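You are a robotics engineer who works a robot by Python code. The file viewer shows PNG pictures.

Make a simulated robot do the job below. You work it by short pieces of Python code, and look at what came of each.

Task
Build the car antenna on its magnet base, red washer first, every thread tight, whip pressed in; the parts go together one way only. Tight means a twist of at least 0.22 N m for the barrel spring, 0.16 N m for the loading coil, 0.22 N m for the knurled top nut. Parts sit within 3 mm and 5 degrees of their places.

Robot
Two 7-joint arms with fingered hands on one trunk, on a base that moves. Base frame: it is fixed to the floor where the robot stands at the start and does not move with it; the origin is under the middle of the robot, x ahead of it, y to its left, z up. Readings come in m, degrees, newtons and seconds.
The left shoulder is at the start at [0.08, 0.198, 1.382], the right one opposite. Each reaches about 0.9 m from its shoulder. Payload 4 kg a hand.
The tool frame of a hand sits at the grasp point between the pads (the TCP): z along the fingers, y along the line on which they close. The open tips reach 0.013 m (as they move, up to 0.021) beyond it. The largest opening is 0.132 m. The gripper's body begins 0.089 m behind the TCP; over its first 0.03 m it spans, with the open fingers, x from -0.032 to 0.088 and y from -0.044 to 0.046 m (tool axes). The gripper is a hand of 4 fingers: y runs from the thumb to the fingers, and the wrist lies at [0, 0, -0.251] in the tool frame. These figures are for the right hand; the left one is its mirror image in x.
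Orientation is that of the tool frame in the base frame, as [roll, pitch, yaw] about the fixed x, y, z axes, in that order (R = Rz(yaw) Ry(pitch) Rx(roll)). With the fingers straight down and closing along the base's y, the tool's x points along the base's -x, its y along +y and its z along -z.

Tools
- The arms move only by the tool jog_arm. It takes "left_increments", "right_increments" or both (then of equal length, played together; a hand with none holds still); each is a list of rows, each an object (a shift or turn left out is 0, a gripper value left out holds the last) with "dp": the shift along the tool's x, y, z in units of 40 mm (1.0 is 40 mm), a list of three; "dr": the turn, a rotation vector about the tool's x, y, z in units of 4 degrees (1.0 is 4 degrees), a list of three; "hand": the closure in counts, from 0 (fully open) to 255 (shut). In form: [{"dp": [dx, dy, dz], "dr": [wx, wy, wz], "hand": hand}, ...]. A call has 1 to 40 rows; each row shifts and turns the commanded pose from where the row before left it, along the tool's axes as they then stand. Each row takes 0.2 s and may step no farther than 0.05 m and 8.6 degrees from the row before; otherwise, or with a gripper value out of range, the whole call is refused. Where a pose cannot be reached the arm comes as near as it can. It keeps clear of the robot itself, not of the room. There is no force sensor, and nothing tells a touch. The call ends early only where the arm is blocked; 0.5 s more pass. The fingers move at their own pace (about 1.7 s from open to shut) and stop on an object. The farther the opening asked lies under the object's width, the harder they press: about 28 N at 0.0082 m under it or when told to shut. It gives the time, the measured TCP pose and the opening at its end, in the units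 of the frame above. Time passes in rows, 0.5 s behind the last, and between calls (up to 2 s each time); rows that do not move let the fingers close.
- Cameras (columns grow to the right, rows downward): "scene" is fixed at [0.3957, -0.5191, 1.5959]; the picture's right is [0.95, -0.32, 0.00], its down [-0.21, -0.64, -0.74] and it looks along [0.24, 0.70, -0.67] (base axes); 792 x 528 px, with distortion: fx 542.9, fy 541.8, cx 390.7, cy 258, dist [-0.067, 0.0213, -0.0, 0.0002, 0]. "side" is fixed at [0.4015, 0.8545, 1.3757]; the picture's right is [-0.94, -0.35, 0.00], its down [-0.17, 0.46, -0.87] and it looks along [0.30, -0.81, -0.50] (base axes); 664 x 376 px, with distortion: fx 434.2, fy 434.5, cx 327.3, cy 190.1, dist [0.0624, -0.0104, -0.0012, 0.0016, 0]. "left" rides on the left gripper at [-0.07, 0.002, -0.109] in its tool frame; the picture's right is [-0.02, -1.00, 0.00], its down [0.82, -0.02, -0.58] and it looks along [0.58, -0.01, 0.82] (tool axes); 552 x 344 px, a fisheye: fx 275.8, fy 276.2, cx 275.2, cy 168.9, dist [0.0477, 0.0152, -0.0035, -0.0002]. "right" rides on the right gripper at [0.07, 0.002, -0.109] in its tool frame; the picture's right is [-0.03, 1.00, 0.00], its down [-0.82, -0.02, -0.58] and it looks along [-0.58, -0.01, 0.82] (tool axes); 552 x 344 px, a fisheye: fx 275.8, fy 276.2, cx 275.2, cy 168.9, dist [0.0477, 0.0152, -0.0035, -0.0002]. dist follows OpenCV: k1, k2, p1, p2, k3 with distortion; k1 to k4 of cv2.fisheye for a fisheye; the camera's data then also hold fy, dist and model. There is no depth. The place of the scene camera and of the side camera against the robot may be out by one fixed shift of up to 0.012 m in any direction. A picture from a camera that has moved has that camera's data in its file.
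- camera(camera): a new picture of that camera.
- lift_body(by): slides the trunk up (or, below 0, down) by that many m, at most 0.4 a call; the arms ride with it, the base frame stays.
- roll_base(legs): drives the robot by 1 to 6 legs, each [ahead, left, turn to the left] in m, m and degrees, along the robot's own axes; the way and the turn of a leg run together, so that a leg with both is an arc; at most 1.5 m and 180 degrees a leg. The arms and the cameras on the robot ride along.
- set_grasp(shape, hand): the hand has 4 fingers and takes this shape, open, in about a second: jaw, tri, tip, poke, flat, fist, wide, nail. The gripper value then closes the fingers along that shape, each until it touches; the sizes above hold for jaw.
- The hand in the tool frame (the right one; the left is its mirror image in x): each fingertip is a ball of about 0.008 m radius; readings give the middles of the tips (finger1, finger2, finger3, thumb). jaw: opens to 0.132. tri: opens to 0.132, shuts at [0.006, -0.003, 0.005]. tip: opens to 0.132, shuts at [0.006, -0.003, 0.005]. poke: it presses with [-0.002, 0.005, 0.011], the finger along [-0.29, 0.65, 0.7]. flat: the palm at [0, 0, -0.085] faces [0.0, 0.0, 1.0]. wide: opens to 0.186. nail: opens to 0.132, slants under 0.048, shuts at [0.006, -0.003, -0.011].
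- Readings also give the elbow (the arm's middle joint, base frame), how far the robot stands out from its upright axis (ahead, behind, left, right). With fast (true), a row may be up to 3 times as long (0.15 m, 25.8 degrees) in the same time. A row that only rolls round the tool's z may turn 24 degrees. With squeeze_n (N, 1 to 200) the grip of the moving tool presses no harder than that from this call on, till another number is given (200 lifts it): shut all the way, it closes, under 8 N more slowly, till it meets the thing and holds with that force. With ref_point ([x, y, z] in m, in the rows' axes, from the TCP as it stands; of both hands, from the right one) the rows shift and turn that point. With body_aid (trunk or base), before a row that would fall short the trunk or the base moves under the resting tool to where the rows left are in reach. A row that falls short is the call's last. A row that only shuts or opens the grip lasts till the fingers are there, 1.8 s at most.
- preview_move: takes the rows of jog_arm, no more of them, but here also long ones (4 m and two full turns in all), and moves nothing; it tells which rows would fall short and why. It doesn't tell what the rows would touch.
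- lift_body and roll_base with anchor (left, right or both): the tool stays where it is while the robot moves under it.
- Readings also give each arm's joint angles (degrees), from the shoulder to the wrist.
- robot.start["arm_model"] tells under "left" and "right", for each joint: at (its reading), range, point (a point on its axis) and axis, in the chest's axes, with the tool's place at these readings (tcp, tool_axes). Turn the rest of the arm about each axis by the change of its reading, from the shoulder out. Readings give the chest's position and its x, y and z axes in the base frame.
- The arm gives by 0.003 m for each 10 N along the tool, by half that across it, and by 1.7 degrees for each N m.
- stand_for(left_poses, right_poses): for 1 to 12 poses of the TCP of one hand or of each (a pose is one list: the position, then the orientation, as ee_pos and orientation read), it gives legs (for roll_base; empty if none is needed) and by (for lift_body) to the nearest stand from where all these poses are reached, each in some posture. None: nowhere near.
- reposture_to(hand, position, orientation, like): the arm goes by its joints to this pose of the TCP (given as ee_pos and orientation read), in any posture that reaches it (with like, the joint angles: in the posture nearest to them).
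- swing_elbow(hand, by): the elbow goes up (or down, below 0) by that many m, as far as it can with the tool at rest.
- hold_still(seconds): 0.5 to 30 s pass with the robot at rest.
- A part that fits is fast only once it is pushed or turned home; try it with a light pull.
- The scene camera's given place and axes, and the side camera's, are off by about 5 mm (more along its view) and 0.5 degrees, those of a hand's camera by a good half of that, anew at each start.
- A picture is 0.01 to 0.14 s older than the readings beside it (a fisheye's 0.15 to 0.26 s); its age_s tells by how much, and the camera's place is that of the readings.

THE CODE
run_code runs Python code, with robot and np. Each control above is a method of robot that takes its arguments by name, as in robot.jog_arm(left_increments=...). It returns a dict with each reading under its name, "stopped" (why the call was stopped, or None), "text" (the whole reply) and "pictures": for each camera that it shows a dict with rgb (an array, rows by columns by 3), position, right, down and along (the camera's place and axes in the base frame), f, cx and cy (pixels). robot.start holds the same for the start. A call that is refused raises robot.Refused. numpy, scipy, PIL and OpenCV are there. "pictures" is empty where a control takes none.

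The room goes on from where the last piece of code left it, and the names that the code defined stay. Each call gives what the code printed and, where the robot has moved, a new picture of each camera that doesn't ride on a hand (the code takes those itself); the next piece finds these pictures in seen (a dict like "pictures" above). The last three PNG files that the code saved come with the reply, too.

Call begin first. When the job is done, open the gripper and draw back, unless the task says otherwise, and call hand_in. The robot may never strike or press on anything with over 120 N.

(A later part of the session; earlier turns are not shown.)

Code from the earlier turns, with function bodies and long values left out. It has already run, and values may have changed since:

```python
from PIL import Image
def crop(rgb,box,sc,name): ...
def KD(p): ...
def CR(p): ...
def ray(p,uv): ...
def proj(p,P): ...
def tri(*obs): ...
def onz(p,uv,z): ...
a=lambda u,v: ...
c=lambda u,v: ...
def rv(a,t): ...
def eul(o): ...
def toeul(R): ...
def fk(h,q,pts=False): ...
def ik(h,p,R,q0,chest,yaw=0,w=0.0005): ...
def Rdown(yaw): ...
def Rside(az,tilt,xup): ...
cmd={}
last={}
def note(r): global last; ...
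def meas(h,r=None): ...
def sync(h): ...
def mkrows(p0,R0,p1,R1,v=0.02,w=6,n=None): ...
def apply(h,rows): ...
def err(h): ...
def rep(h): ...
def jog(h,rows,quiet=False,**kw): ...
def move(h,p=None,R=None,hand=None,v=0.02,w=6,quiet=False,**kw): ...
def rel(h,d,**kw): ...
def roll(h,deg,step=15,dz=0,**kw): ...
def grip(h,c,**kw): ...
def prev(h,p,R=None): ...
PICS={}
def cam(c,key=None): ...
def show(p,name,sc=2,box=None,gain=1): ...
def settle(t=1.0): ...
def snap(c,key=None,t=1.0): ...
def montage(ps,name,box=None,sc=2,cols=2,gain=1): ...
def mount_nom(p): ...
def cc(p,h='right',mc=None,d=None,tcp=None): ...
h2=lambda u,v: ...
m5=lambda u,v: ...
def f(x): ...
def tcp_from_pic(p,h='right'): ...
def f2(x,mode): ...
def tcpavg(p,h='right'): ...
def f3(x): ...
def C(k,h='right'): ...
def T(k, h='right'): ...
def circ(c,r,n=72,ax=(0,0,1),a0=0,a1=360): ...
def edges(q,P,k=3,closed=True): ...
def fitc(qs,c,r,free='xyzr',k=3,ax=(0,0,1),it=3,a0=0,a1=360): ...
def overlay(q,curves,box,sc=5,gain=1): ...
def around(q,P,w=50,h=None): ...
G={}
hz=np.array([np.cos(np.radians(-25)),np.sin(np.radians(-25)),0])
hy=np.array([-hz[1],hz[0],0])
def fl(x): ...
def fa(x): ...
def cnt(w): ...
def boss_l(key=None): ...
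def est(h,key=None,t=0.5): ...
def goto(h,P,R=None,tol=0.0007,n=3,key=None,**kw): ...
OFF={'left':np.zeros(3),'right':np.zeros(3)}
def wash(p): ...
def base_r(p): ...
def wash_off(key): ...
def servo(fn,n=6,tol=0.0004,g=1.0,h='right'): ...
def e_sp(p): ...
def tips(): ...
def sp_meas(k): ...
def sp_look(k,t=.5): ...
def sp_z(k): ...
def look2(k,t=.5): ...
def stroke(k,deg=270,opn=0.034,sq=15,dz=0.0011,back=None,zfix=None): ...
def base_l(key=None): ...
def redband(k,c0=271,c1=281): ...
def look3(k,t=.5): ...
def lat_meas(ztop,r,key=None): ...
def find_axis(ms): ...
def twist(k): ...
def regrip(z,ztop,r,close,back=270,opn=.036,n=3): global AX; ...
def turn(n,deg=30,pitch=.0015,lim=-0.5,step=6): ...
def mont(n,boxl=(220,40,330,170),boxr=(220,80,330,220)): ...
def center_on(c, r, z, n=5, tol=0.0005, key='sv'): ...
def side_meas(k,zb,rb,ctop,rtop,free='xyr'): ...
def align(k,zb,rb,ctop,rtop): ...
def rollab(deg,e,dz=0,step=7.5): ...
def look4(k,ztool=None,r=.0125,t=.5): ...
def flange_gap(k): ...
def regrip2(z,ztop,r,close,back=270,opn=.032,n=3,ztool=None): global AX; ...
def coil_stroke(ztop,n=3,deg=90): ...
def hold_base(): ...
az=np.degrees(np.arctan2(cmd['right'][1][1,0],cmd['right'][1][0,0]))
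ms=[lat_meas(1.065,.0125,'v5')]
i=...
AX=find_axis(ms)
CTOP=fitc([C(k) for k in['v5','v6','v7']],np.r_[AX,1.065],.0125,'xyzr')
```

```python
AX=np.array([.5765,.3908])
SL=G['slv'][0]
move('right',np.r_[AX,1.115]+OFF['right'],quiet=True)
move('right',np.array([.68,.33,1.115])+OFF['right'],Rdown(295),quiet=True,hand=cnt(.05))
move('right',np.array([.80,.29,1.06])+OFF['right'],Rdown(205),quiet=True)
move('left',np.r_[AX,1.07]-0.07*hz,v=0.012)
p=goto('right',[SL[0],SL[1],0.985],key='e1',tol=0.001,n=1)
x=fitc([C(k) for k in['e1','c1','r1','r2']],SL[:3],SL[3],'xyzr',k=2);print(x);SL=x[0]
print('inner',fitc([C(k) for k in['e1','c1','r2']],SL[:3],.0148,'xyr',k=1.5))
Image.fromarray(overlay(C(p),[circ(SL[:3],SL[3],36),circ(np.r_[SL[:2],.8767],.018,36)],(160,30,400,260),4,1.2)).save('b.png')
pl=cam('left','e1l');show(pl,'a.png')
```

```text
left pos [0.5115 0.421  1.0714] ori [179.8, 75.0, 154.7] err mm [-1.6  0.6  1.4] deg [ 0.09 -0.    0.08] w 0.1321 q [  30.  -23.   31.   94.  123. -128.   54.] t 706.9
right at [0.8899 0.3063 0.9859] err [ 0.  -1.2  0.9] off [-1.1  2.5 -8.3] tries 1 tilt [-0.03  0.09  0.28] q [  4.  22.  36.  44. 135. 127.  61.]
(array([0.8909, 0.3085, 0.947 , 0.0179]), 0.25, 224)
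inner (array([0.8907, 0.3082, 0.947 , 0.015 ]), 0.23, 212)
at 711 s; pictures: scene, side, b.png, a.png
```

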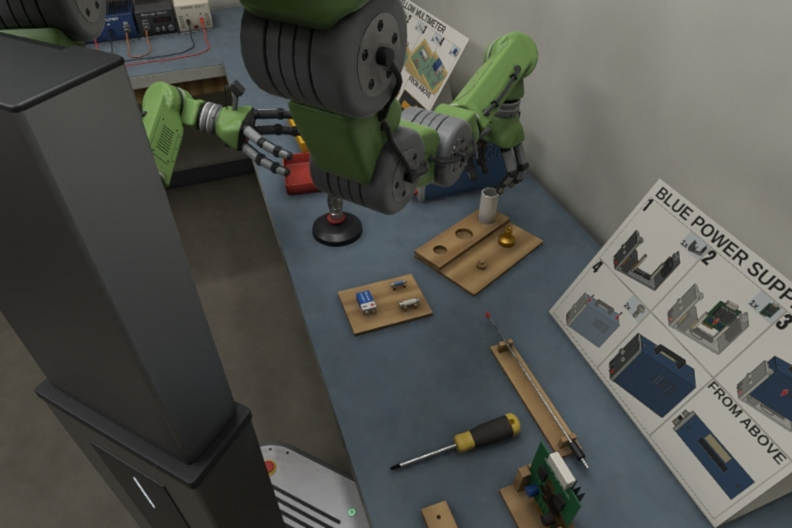

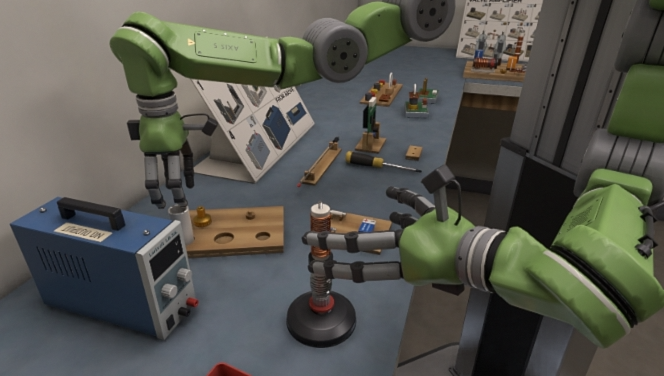

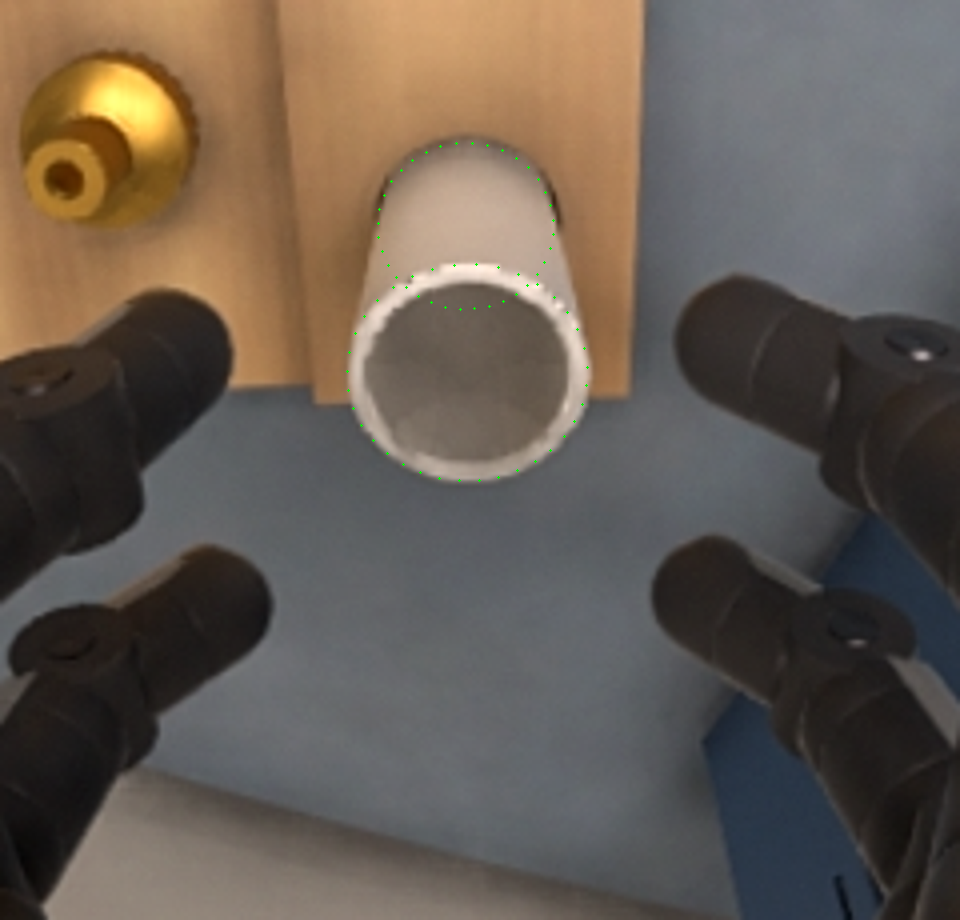

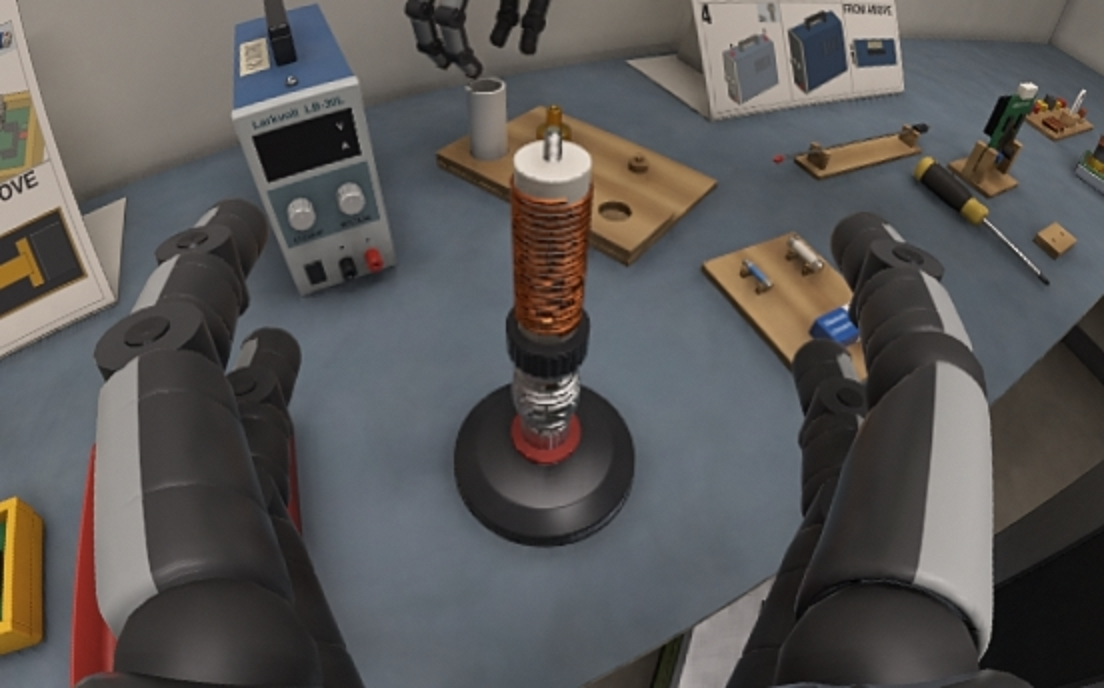

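```python
SL=np.array([.8905,.3081,.9476,.0179])
p=goto('right',[SL[0],SL[1],0.909],v=0.01,n=0)
p,x=center_on(SL[:3],SL[3],.909,n=4,tol=.0007)
grip('right',cnt(.028),quiet=True)
grip('right',220,quiet=True);p=snap('right','e3',1.5);print(tips())
zc=tcpavg(p)[0][2];print(zc)
print(fitc([T(p)],[0,0,zc-SL[2]],SL[3],'xyz',k=3))
rel('right',[0,0,0.016],v=0.004,quiet=True);p2=snap('right','e4',1.5);print(tips())
print(fitc([T(p2)],[0,0,zc-SL[2]],SL[3],'xyz',k=3))
p3=snap('right','e5',5);print(tips())
print(fitc([T(p3)],[0,0,zc-SL[2]],SL[3],'xyz',k=3))
montage([p,p3],'a.png',box=(190,70,360,280),sc=4,gain=1.3)
```

```text
right at [0.8901 0.3078 0.9092] err [-0.4 -0.3  0.2] off [-0.7  2.8 -8.6] tries 0 tilt [-0.02  0.08  0.24] q [  3.  27.  22.  42. 144. 111.  70.]
  tool ex cam -0.91 map -0.56, ey cam -0.52 map 0.13, z 0.9094
  tool ex cam -0.13 map -0.45, ey cam -0.18 map -0.10, z 0.9090
('w', 0.0183, 'y', [0.0171, 0.0175, -0.0168, -0.0179], 'z', [0.0064, 0.0049, 0.005, 0.0051])
0.9093184837089924
(array([ 0.0003,  0.0002, -0.0383,  0.0179]), 0.23, 52)
('w', 0.0183, 'y', [0.0184, 0.0175, -0.0183, -0.0179], 'z', [0.0056, 0.0049, 0.0054, 0.0051])
(array([-0.0014, -0.0001, -0.0355,  0.0179]), 0.17, 8)
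('w', 0.0183, 'y', [0.0184, 0.0175, -0.0183, -0.0179], 'z', [0.0056, 0.0049, 0.0054, 0.0051])
(array([ 0.0005, -0.0001, -0.038 ,  0.0179]), 0.26, 6)
at 726 s; pictures: scene, side, a.png
```

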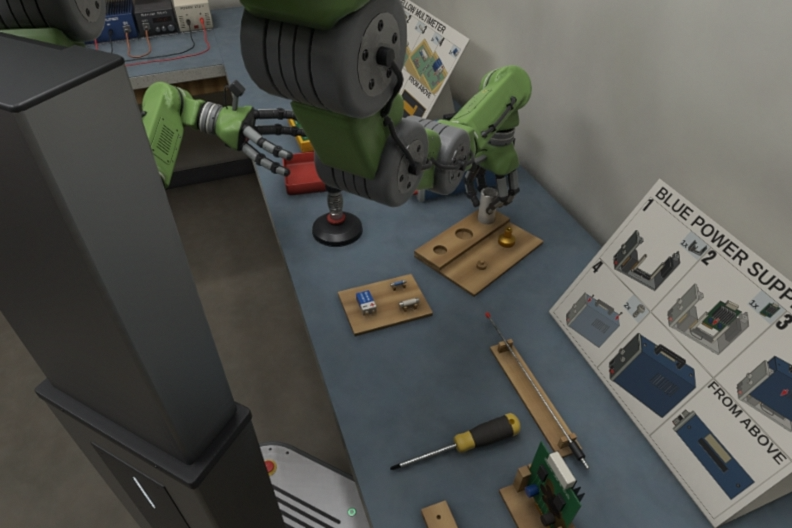

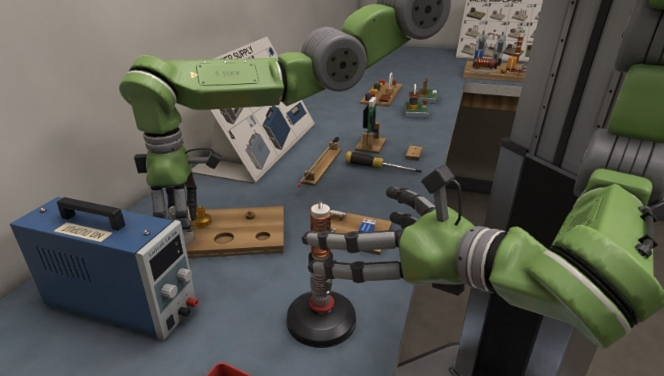

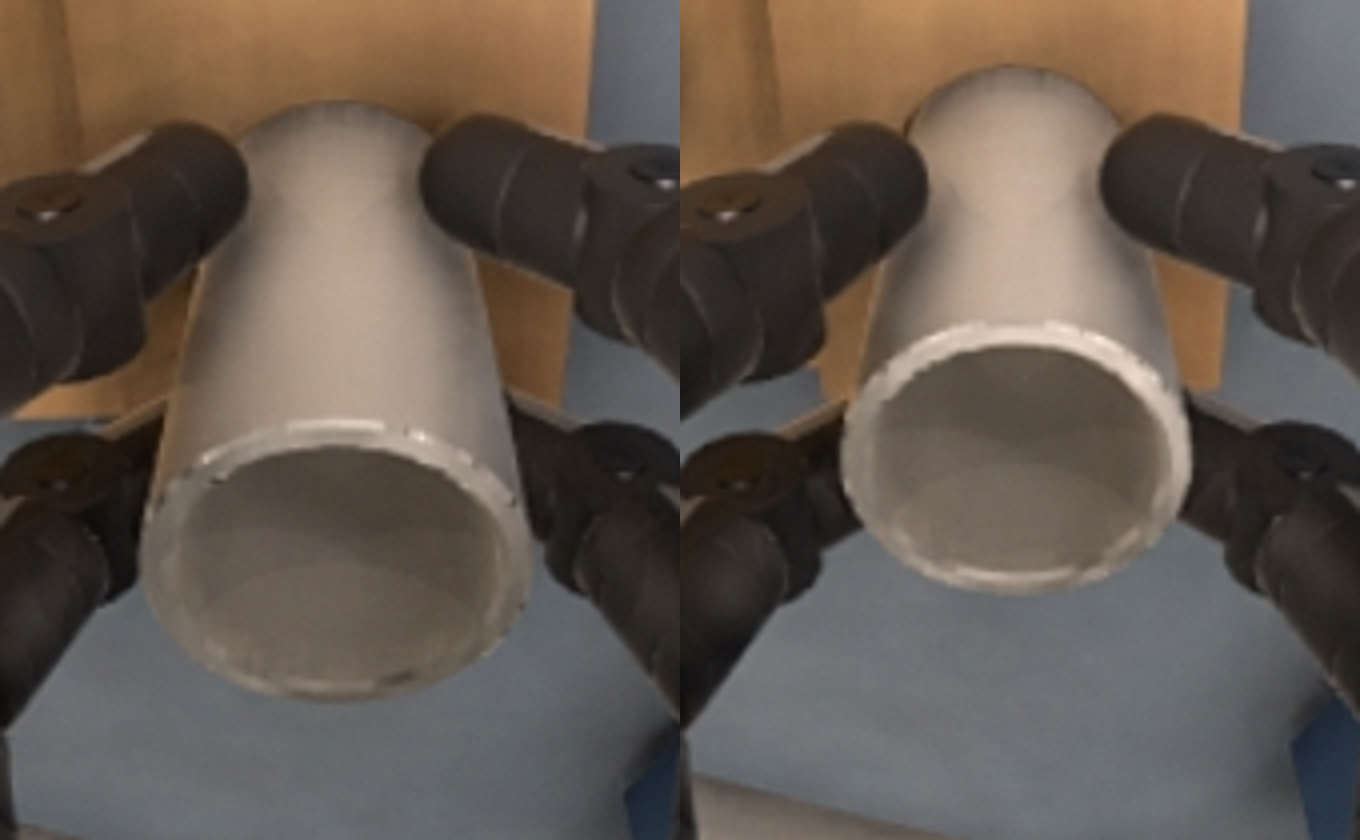

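```python
grip('right',cnt(.032),quiet=True)
rel('right',[0,0,-0.016],v=0.004,quiet=True)
p,x=center_on(SL[:3],SL[3],.909,n=3,tol=.0007)
grip('right',231,quiet=True);p=snap('right','e3',1.5);print(tips())
zc=tcpavg(p)[0][2];print(zc)
print(fitc([T(p)],[0,0,zc-SL[2]],SL[3],'xyz',k=3))
rel('right',[0,0,0.016],v=0.004,quiet=True);p2=snap('right','e4',1.5);print(tips())
print(fitc([T(p2)],[0,0,zc-SL[2]],SL[3],'xyz',k=3))
p3=snap('right','e5',5);print(tips())
print(fitc([T(p3)],[0,0,zc-SL[2]],SL[3],'xyz',k=3))
montage([p,p3],'a.png',box=(190,70,360,280),sc=4,gain=1.3)
```

```text
tool ex cam 0.70 map 0.20, ey cam -0.21 map -1.54, z 0.9084
('w', 0.0155, 'y', [0.0148, 0.0146, -0.015, -0.0133], 'z', [0.005, 0.004, 0.0048, 0.0037])
0.9082804198937062
(array([-0.0002, -0.0003, -0.0396,  0.0179]), 0.18, 54)
('w', 0.0155, 'y', [0.0148, 0.0146, -0.015, -0.0133], 'z', [0.005, 0.004, 0.0048, 0.0037])
(array([-0.0003, -0.0003, -0.0396,  0.0179]), 0.24, 56)
('w', 0.0159, 'y', [0.0129, 0.0146, -0.015, -0.0142], 'z', [0.0045, 0.004, 0.0048, 0.0035])
(array([-0.0003, -0.0003, -0.0396,  0.0179]), 0.24, 60)
at 739 s; pictures: scene, side, a.png
```

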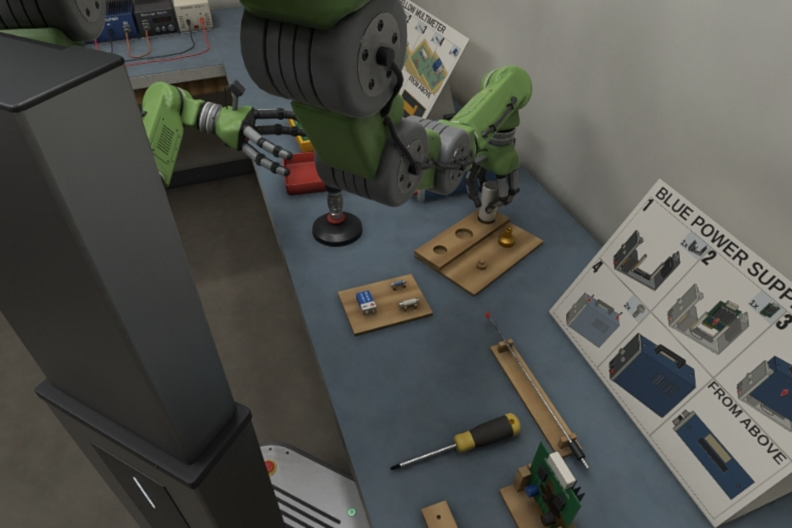

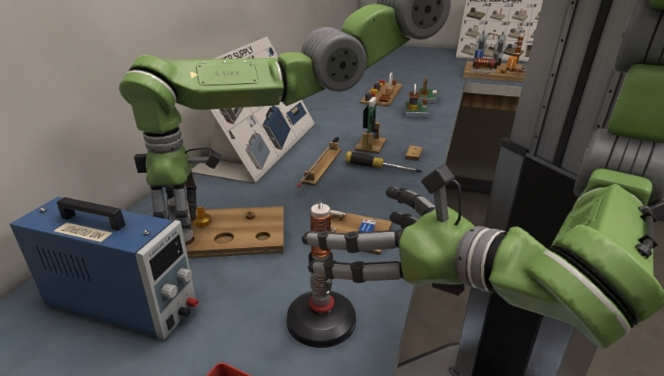

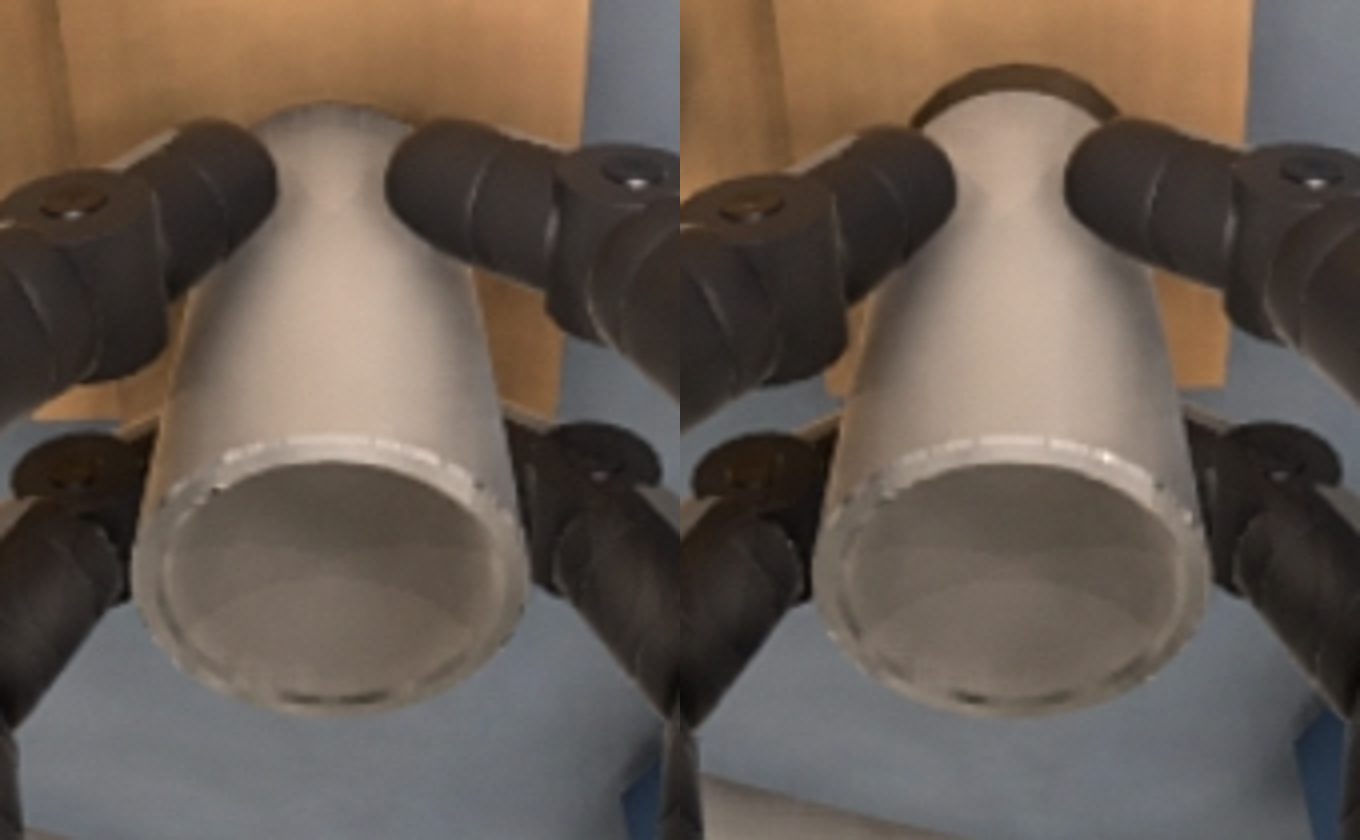

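```python
print(fitc([T('e5')],[0,0,.040],.0179,'yz',k=4,a0=-45,a1=45))
move('right',np.array([SL[0],SL[1],0.97])+OFF['right'],v=0.008,quiet=True)
move('right',np.array([.80,.30,1.07])+OFF['right'],v=0.012,quiet=True)
prev('right',np.r_[AX,1.135]+OFF['right'])
move('right',np.array([.72,.33,1.135])+OFF['right'],v=0.012,quiet=True)
p=snap('right',None,.5);print(tips(),fitc([T(p)],[0,0,-.0396],SL[3],'xyz',k=3));rep('right')
p=goto('right',np.r_[AX,1.133],v=0.012,key='e7',n=1,tol=.001);cam('left','e7l')
for k,d in(('e8',-90),('e9',-45),('e10',-90)):
    roll('right',d,step=10,quiet=True);p=snap('right',k);cam('left',k+'l');rep('right');print(fitc([T(p)],[0,0,-.0396],SL[3],'xyz',k=3))
montage([PICS[k+'l'] for k in['e7','e8','e9','e10']],'a.png',box=(215,0,335,120),sc=5,gain=1.2,cols=2)
show(PICS['e10'],'b.png',4,(130,10,430,280),1.3)
```

```text
(array([ 0.    , -0.0004,  0.0392,  0.0179]), 0.01, 72)
every row is in reach
right fingertips at the last pose, as now bent (base frame): [[0.554, 0.394, 1.129], [0.587, 0.409, 1.13], [0.599, 0.384, 1.13], [0.566, 0.37, 1.13]]
('w', 0.016, 'y', [0.0129, 0.0132, -0.015, -0.0142], 'z', [0.0045, 0.0041, 0.0048, 0.0035]) (array([-0.0002, -0.0003, -0.0396,  0.0179]), 0.25, 54)
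right pos [0.7212 0.3274 1.1368] ori [180.0, 0.0, -154.7] err mm [ 1.2 -3.5  9.7] deg [-0.  -0.  -0.3] w 0.016 q [-13.  -7.  90.  35. 107. 162.  51.] t 746.2
right at [0.5756 0.3902 1.1319] err [-0.9 -0.6 -1.1] off [-1.6  1.7 -5.6] tries 1 tilt [-0.08  0.04  0.24] q [-34.  -5.  87.  37. 105. 165.  68.]
right pos [0.5744 0.3914 1.134 ] ori [179.9, -0.3, -64.9] err mm [ 0.5 -0.5  7.7] deg [-0.1  0.3 -0.1] w 0.0157 q [-34.  -6.  93.  28. 114. 155. -12.] t 754.7
(array([-0.0001, -0.    , -0.0397,  0.0179]), 0.24, 54)
right pos [0.5754 0.3916 1.1326] ori [179.7, -0.1, -20.2] err mm [ 1.5 -0.3  6.3] deg [-0.3  0.1  0.2] w 0.0158 q [-34.  -6.  93.  29. 112. 157. -58.] t 757.1
(array([-0.001 , -0.    , -0.0392,  0.0179]), 0.23, 57)
right pos [0.5744 0.3906 1.132 ] ori [179.6, 0.3, 69.9] err mm [ 0.5 -1.3  5.7] deg [-0.4 -0.3  0.1] w 0.0156 q [ -34.   -6.   95.   26.  114.  154. -146.] t 760.3
(array([ 0.0006, -0.0008, -0.0401,  0.0179]), 0.24, 54)
at 760 s; pictures: scene, side, a.png, b.png
```

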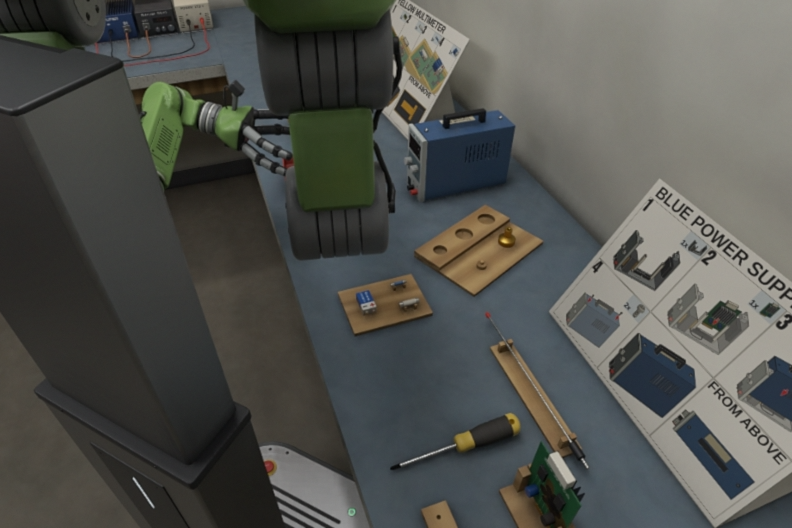

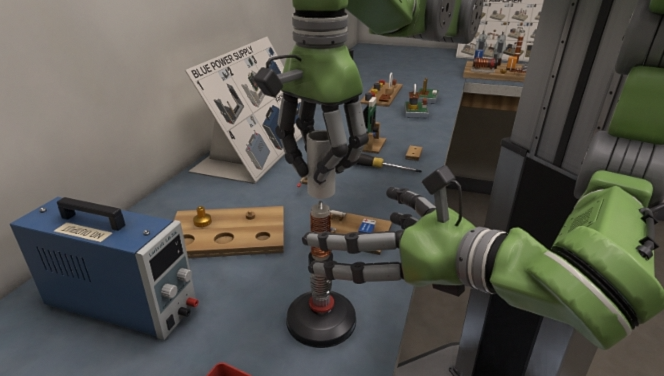

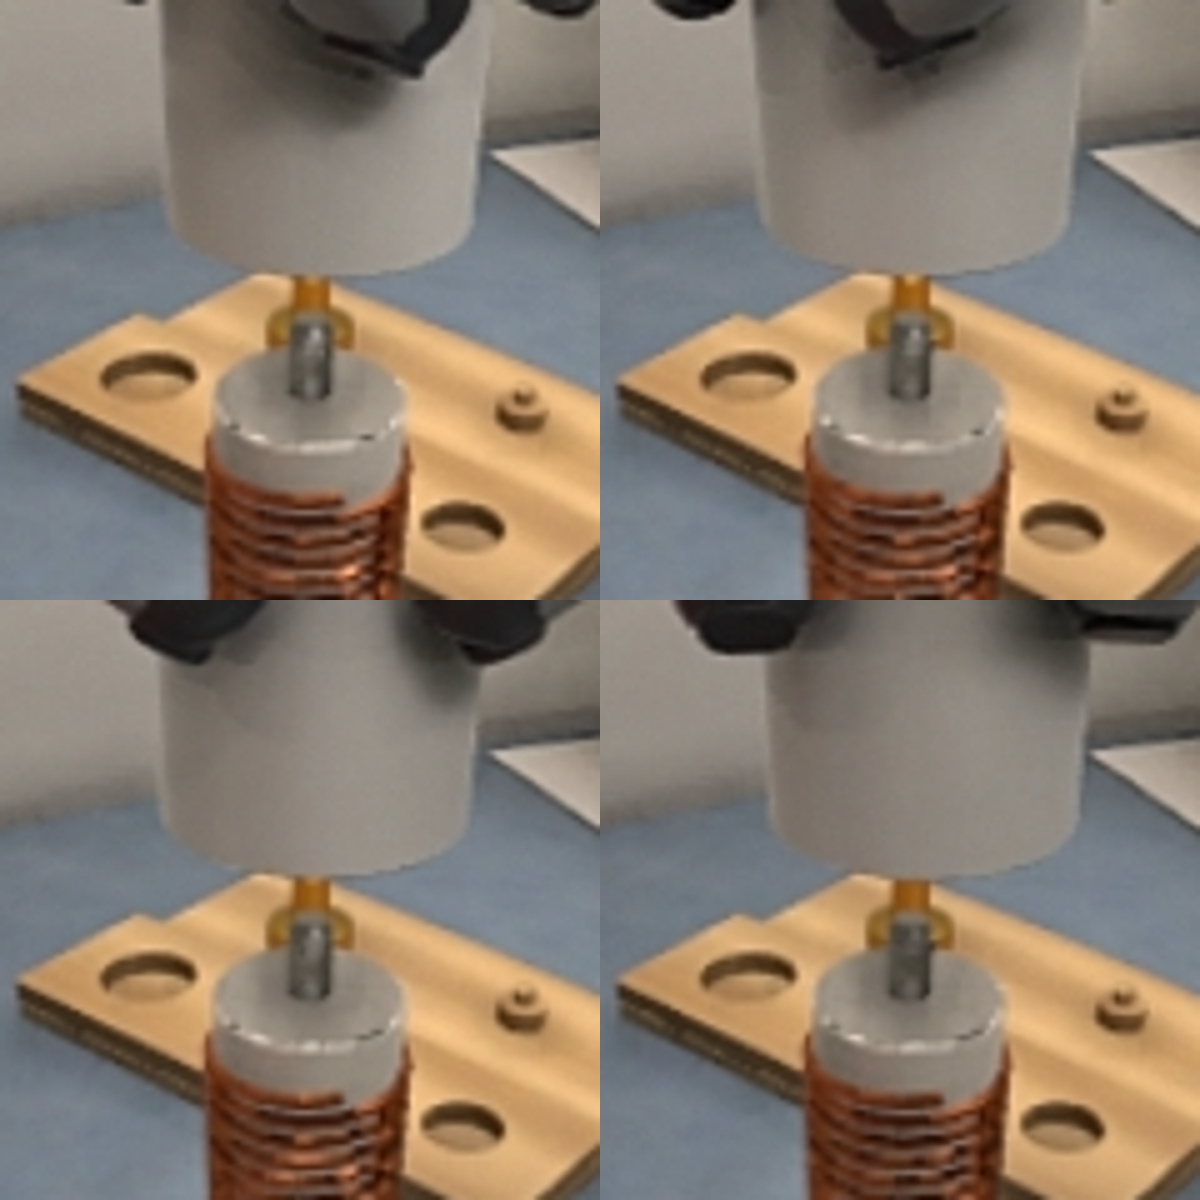

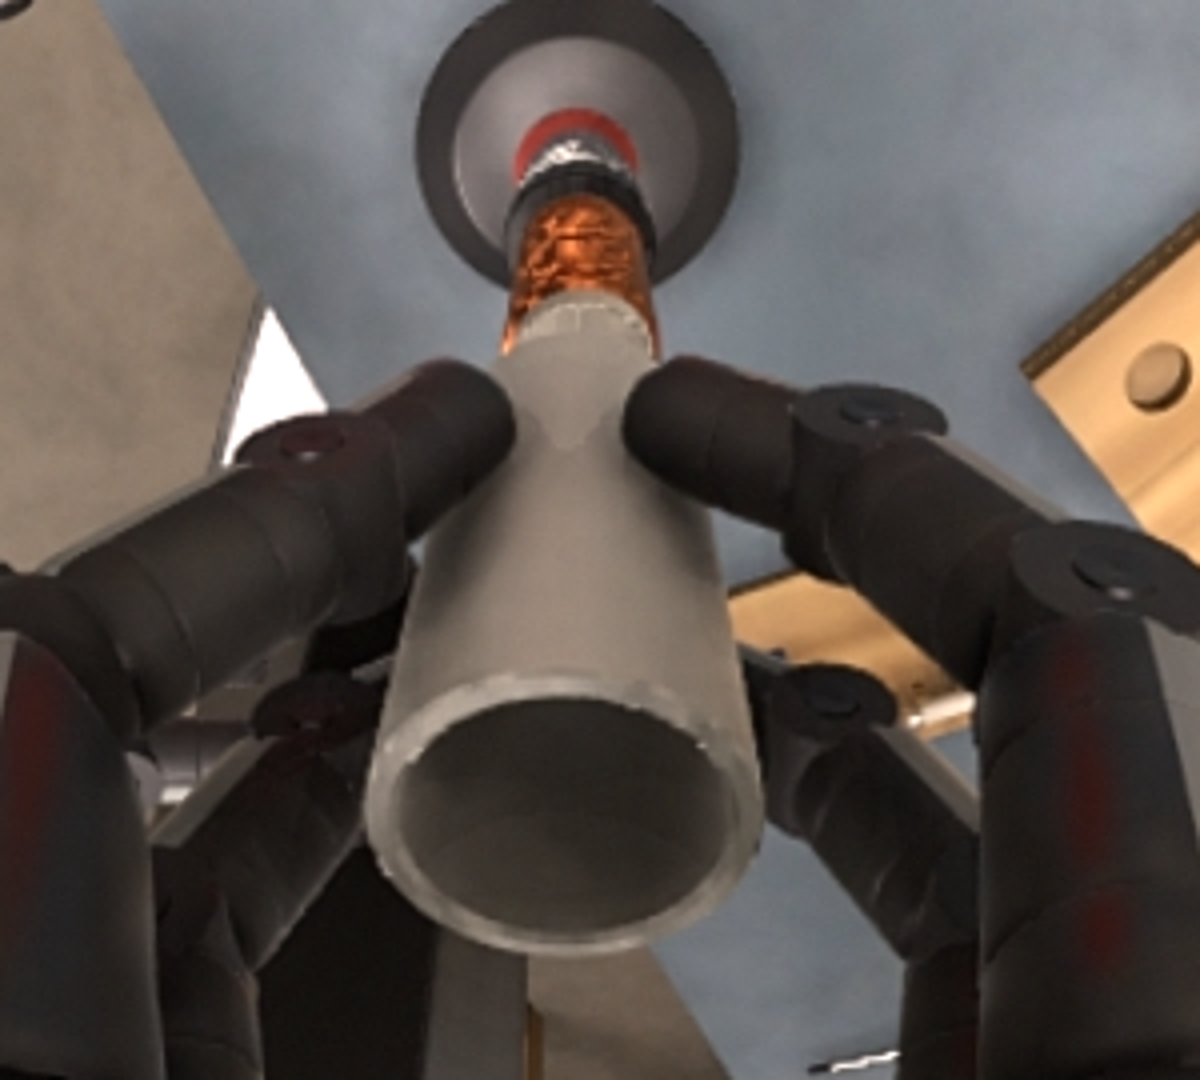

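```python
ECC=np.array([0.,-0.0004])
CT=fitc([C('e10l','left')],np.r_[AX,1.0655],.0125,'xy',k=5)[0][:3];print(CT)
lat,dep,im0=align('e11',.0392,.0177,CT,.0125)
rel('right',-lat*hy-dep*hz+np.array([0,0,-0.010]),v=0.003,quiet=True)
lat,dep,im=align('e12',.0392,.0177,CT,.0125)
rel('right',-lat*hy*.7-dep*hz*.7+np.array([0,0,-0.011]),v=0.003,quiet=True)
lat,dep,im2=align('e13',.0392,.0177,CT,.0125)
Image.fromarray(np.hstack([im0,im,im2])).save('a.png');show(PICS['e13'],'b.png',5,(200,10,350,160),1.3)
```

```text
[0.5767 0.3909 1.0655]
e11 z 1.0938 c-t -6.7 | lat left -0.94 map -1.62 | depth base -1.41 map -2.08 left -4.15 (0.26, 67)
e12 z 1.0842 c-t -7.1 | lat left -0.64 map -0.58 | depth base -0.13 map 0.07 left -3.73 (0.26, 68)
e13 z 1.0729 c-t -6.8 | lat left 0.57 map 0.19 | depth base 0.49 map 0.34 left -1.62 (0.24, 70)
at 764 s; pictures: scene, side, a.png, b.png
```

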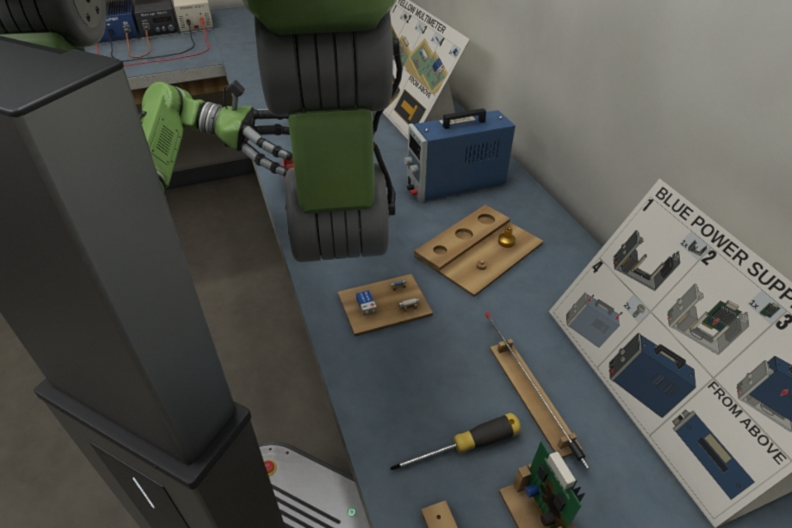

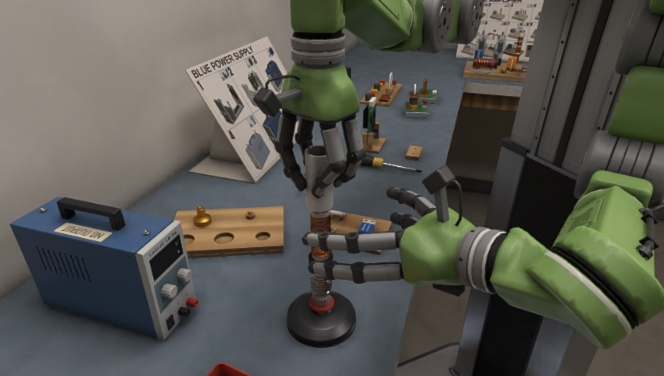

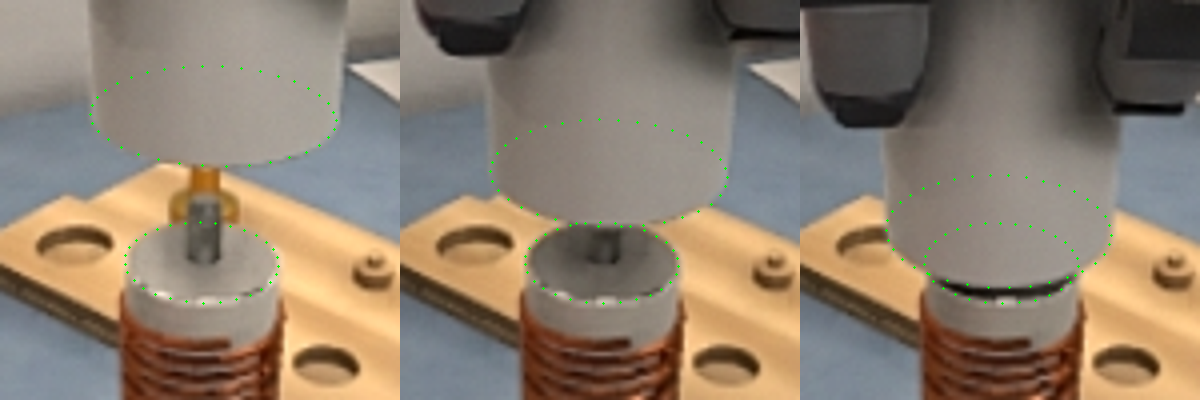

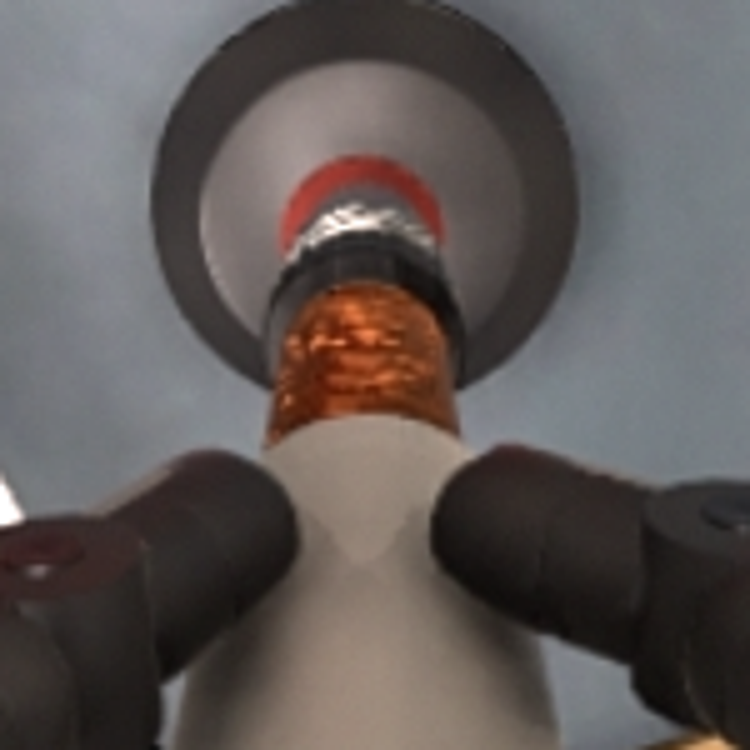

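```python
ims=[]
for i,dz in enumerate([.010,.008,.012,.02,.02,.012]):
    rel('right',-lat*hy*.5-dep*hz*.5+np.array([0,0,-dz]),v=0.002 if i<2 else .003,quiet=True)
    lat,dep,im=align('f%d'%i,.0392,.0177,CT,.0125);ims.append(PICS['f%dl'%i])
    t,R=tcpavg(PICS['f%d'%i]);lat=(lat+((t+R@np.r_[ECC,.0392])[:2]-AX)@hy[:2])/2
    top=fitc([T('f%d'%i)],[0,0,-.0396],SL[3],'xyz',k=4);ct=(cmd['right'][0]-t)[2]
    print('    top',top,tips())
    if ct<-0.0095 or top[0][2]<-.0415: break
montage(ims,'a.png',box=(225,30,325,230),sc=2.4,gain=1.3,cols=6)
```

```text
f0 z 1.0630 c-t -6.9 | lat left 1.42 map 1.69 | depth base 0.62 map 0.07 left -2.50 (0.25, 65)
    top (array([ 0.0003,  0.    , -0.0399,  0.0179]), 0.22, 55) ('w', 0.0155, 'y', [0.0145, 0.0132, -0.015, -0.0142], 'z', [0.0041, 0.0041, 0.0043, 0.0033])
f1 z 1.0546 c-t -6.5 | lat left -0.09 map -0.16 | depth base 0.09 map -0.23 left -1.87 (0.22, 70)
    top (array([-0.    , -0.0004, -0.0398,  0.0179]), 0.14, 58) ('w', 0.0153, 'y', [0.0148, 0.0132, -0.0141, -0.0142], 'z', [0.0045, 0.0041, 0.0036, 0.0033])
f2 z 1.0430 c-t -6.9 | lat left -0.58 map -1.08 | depth base 0.66 map 0.45 left -1.01 (0.25, 69)
    top (array([ 0.0002, -0.0002, -0.0399,  0.0179]), 0.25, 57) ('w', 0.016, 'y', [0.0137, 0.0132, -0.0156, -0.0142], 'z', [0.0051, 0.0041, 0.0032, 0.0033])
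f3 z 1.0227 c-t -6.6 | lat left 0.07 map -0.76 | depth base 0.02 map -0.35 left -1.55 (0.25, 70)
    top (array([ 0.0002, -0.0002, -0.0398,  0.0179]), 0.24, 54) ('w', 0.0155, 'y', [0.0131, 0.0132, -0.0156, -0.0142], 'z', [0.0049, 0.0041, 0.0032, 0.0033])
f4 z 1.0023 c-t -6.2 | lat left 0.14 map 0.79 | depth base 0.45 map 0.52 left -1.05 (0.22, 68)
    top (array([ 0.0001, -0.0004, -0.04  ,  0.0179]), 0.02, 52) ('w', 0.0161, 'y', [0.0131, 0.0132, -0.0156, -0.0142], 'z', [0.0036, 0.0041, 0.0032, 0.0033])
f5 z 0.9905 c-t -6.4 | lat left 0.07 map -0.19 | depth base -0.31 map -0.76 left -2.38 (0.25, 70)
    top (array([ 0.0001, -0.    , -0.0399,  0.0179]), 0.21, 50) ('w', 0.0155, 'y', [0.0133, 0.0132, -0.0149, -0.0142], 'z', [0.0049, 0.0041, 0.0039, 0.0033])
at 777 s; pictures: scene, side, a.png
```

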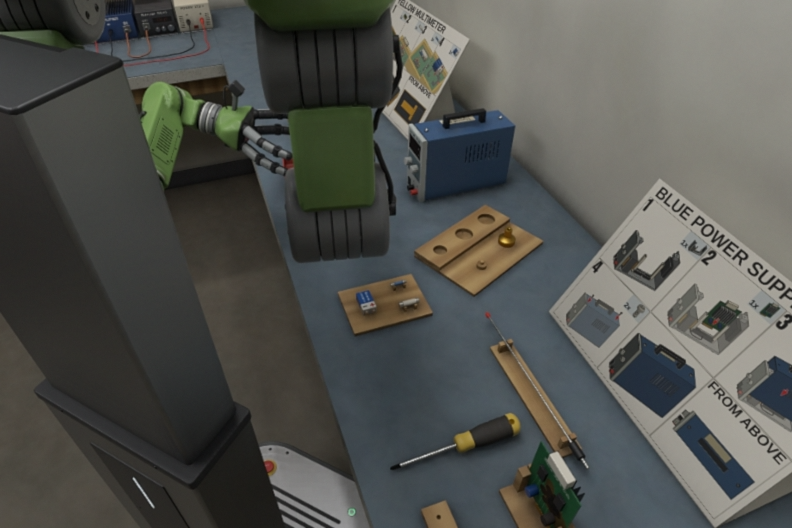

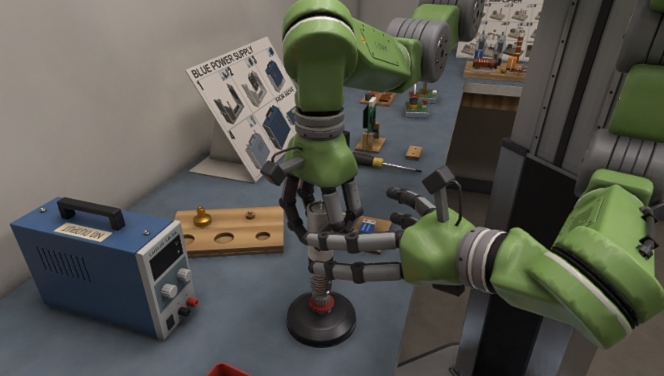

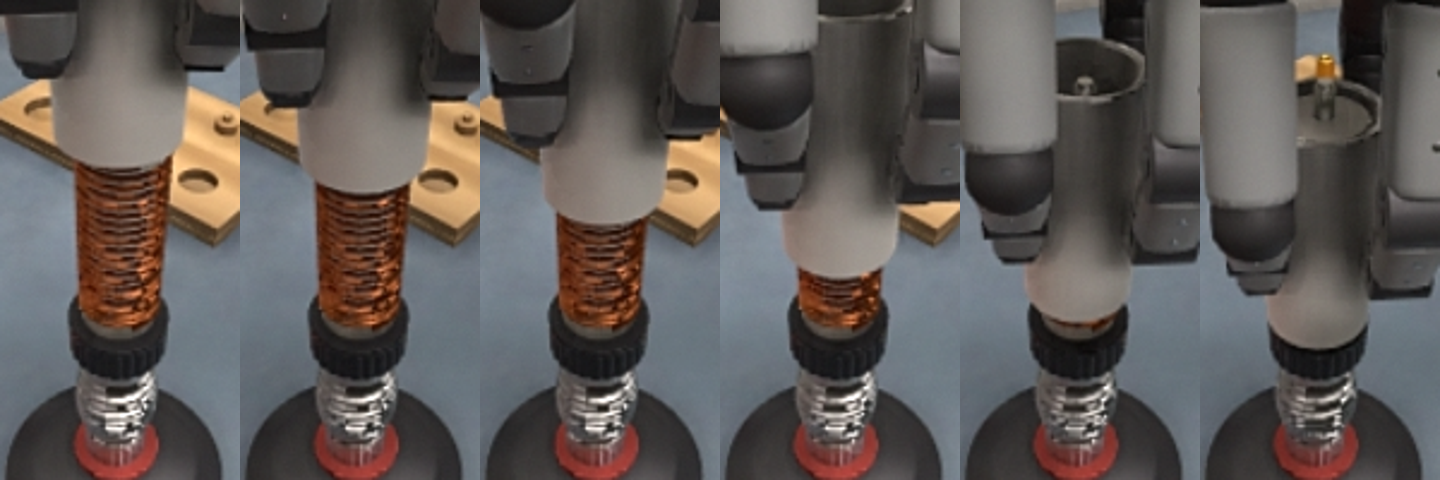

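```python
for i in range(6,10):
    rel('right',[0,0,-.002],v=.001,quiet=True)
    lat,dep,im=align('f%d'%i,.0392,.0177,CT,.0125);t,R=tcpavg(PICS['f%d'%i])
    top=fitc([T('f%d'%i)],[0,0,-.0396],SL[3],'xyz',k=4);ct=(cmd['right'][0]-t)[2]
    print('    top',top)
    if ct<-0.0082 or top[0][2]<-.0412: break
grip('right',cnt(.042),quiet=True)
move('right',np.r_[AX,1.11]+OFF['right'],v=0.01,quiet=True)
p=snap('right','g0');pl=cam('left','g0l')
print(fitc([C(p)],np.r_[AX,1.065],.0179,'xyz',k=4))
montage([p,pl],'a.png',box=(195,20,355,280),sc=4,gain=1.2)
```

```text
f6 z 0.9890 c-t -6.9 | lat left -0.12 map -0.19 | depth base -0.72 map -0.65 left -2.45 (0.24, 69)
    top (array([-0.    ,  0.0001, -0.0399,  0.0179]), 0.22, 47)
f7 z 0.9873 c-t -7.2 | lat left -0.30 map -0.16 | depth base -0.90 map -1.49 left -1.57 (0.25, 70)
    top (array([-0.0003,  0.0002, -0.0401,  0.0179]), 0.22, 48)
f8 z 0.9869 c-t -8.8 | lat left -0.09 map -0.03 | depth base -0.45 map -0.45 left -1.13 (0.25, 69)
    top (array([ 0.0007, -0.0001, -0.0398,  0.0179]), 0.38, 38)
(array([0.5746, 0.3859, 1.0518, 0.0179]), 0.36, 54)
at 786 s; pictures: scene, side, a.png
```

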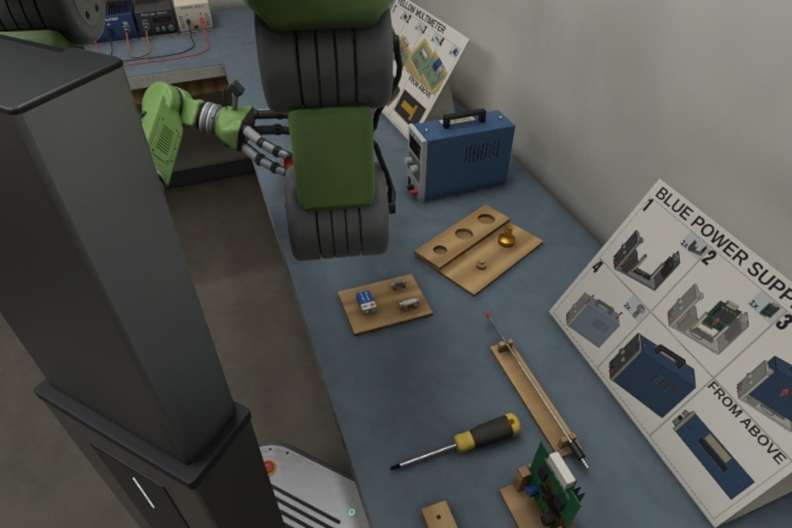

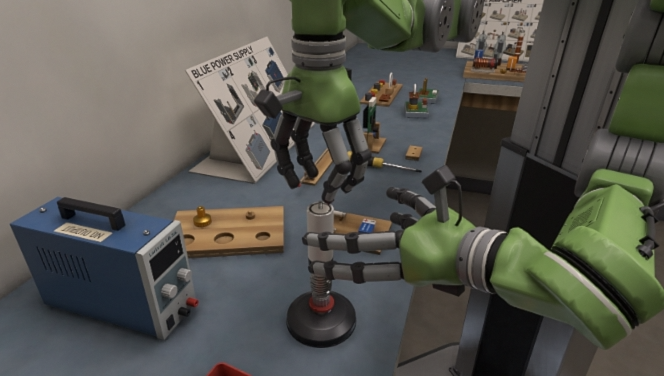

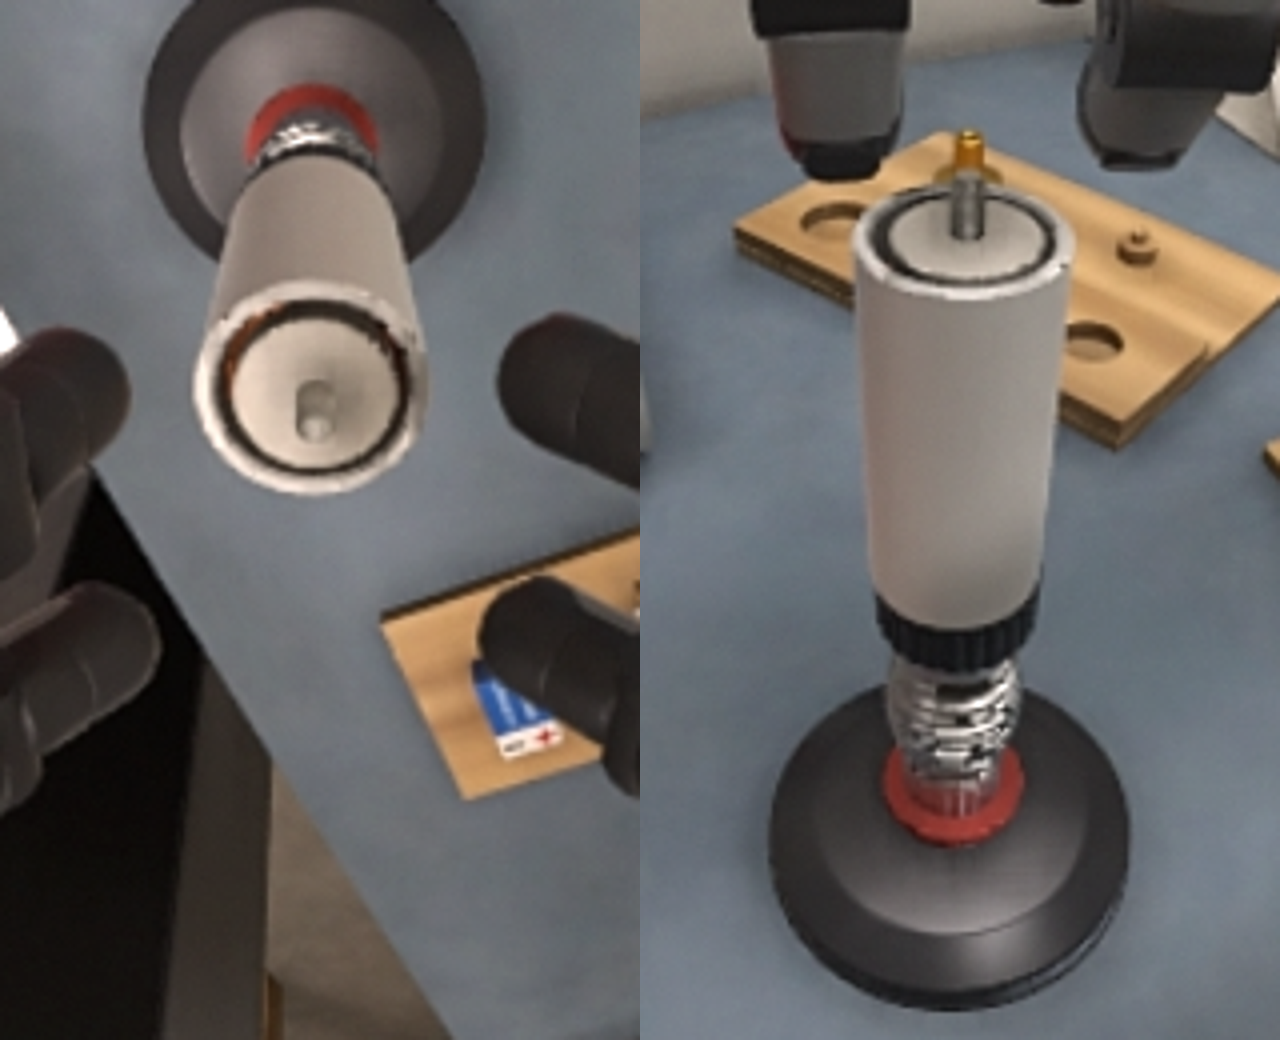

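```python
ms=[lat_meas(1.0655,.0125,'g1')]
for i in range(2):
    roll('right',67.5,step=20,quiet=True);ms.append(lat_meas(1.0655,.0125,'g%d'%(2+i)))
print(find_axis(ms));print(fitc([C(k) for k in['g1','g2','g3']],np.r_[AX,1.0655],.0125,'xyzr',k=2))
NU=G['nut'][0]
move('right',np.array([.70,.32,1.11])+OFF['right'],quiet=True,hand=cnt(.044))
move('right',np.array([NU[0],NU[1],1.0])+OFF['right'],quiet=True)
p=goto('right',[NU[0],NU[1],0.925],key='h1',tol=0.001,n=1)
x=fitc([C(k) for k in['h1','e1','r2','r3']],NU[:3],NU[3],'xyzr',k=3);print(x);NU=x[0]
nt=fitc([C(k) for k in['h1','e1','r2','r3']],np.r_[NU[:2],.903],.007,'xyzr',k=2);print(nt)
print('hole',fitc([C(k) for k in['h1','e1']],nt[0][:3],.003,'xyr',k=2))
print('bottom',fitc([C('h1')],np.r_[NU[:2],.869],.018,'z',k=3,a0=245,a1=345),fitc([C('s2')],np.r_[NU[:2],.869],.018,'z',k=3,a0=130,a1=230))
Image.fromarray(np.hstack([overlay(C(k),[circ(NU[:3],NU[3],36),circ(np.r_[NU[:2],.8685],.018,36),circ(nt[0][:3],nt[0][3],20)],around(C(k),np.r_[NU[:2],.885],45),8,1.2) for k in['h1','s2']])).save('a.png')
```

```text
axis [0.5763 0.3905] single fits [[0.5759, 0.3896, 1.0655, 0.0126], [0.5752, 0.3904, 1.0655, 0.0125], [0.5763, 0.3904, 1.0655, 0.0125]]
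[0.5763 0.3905]
(array([0.5761, 0.3901, 1.0667, 0.0125]), 0.27, 216)
right at [0.9019 0.2326 0.9251] err [ 0.8 -0.2  0.1] off [-1.7  0.2 -5.6] tries 1 tilt [-0.2  -0.2   0.13] q [ 11.  10.  45.  40. 141. 115. -29.]
(array([0.902 , 0.2332, 0.8787, 0.0177]), 0.25, 258)
(array([0.902 , 0.2334, 0.9024, 0.0076]), 0.24, 283)
hole (array([0.9021, 0.2334, 0.9024, 0.0038]), 0.24, 141)
bottom (array([0.902 , 0.2332, 0.8678, 0.018 ]), 0.25, 72) (array([0.902 , 0.2332, 0.8668, 0.018 ]), 0.01, 72)
at 799 s; pictures: scene, side, a.png
```

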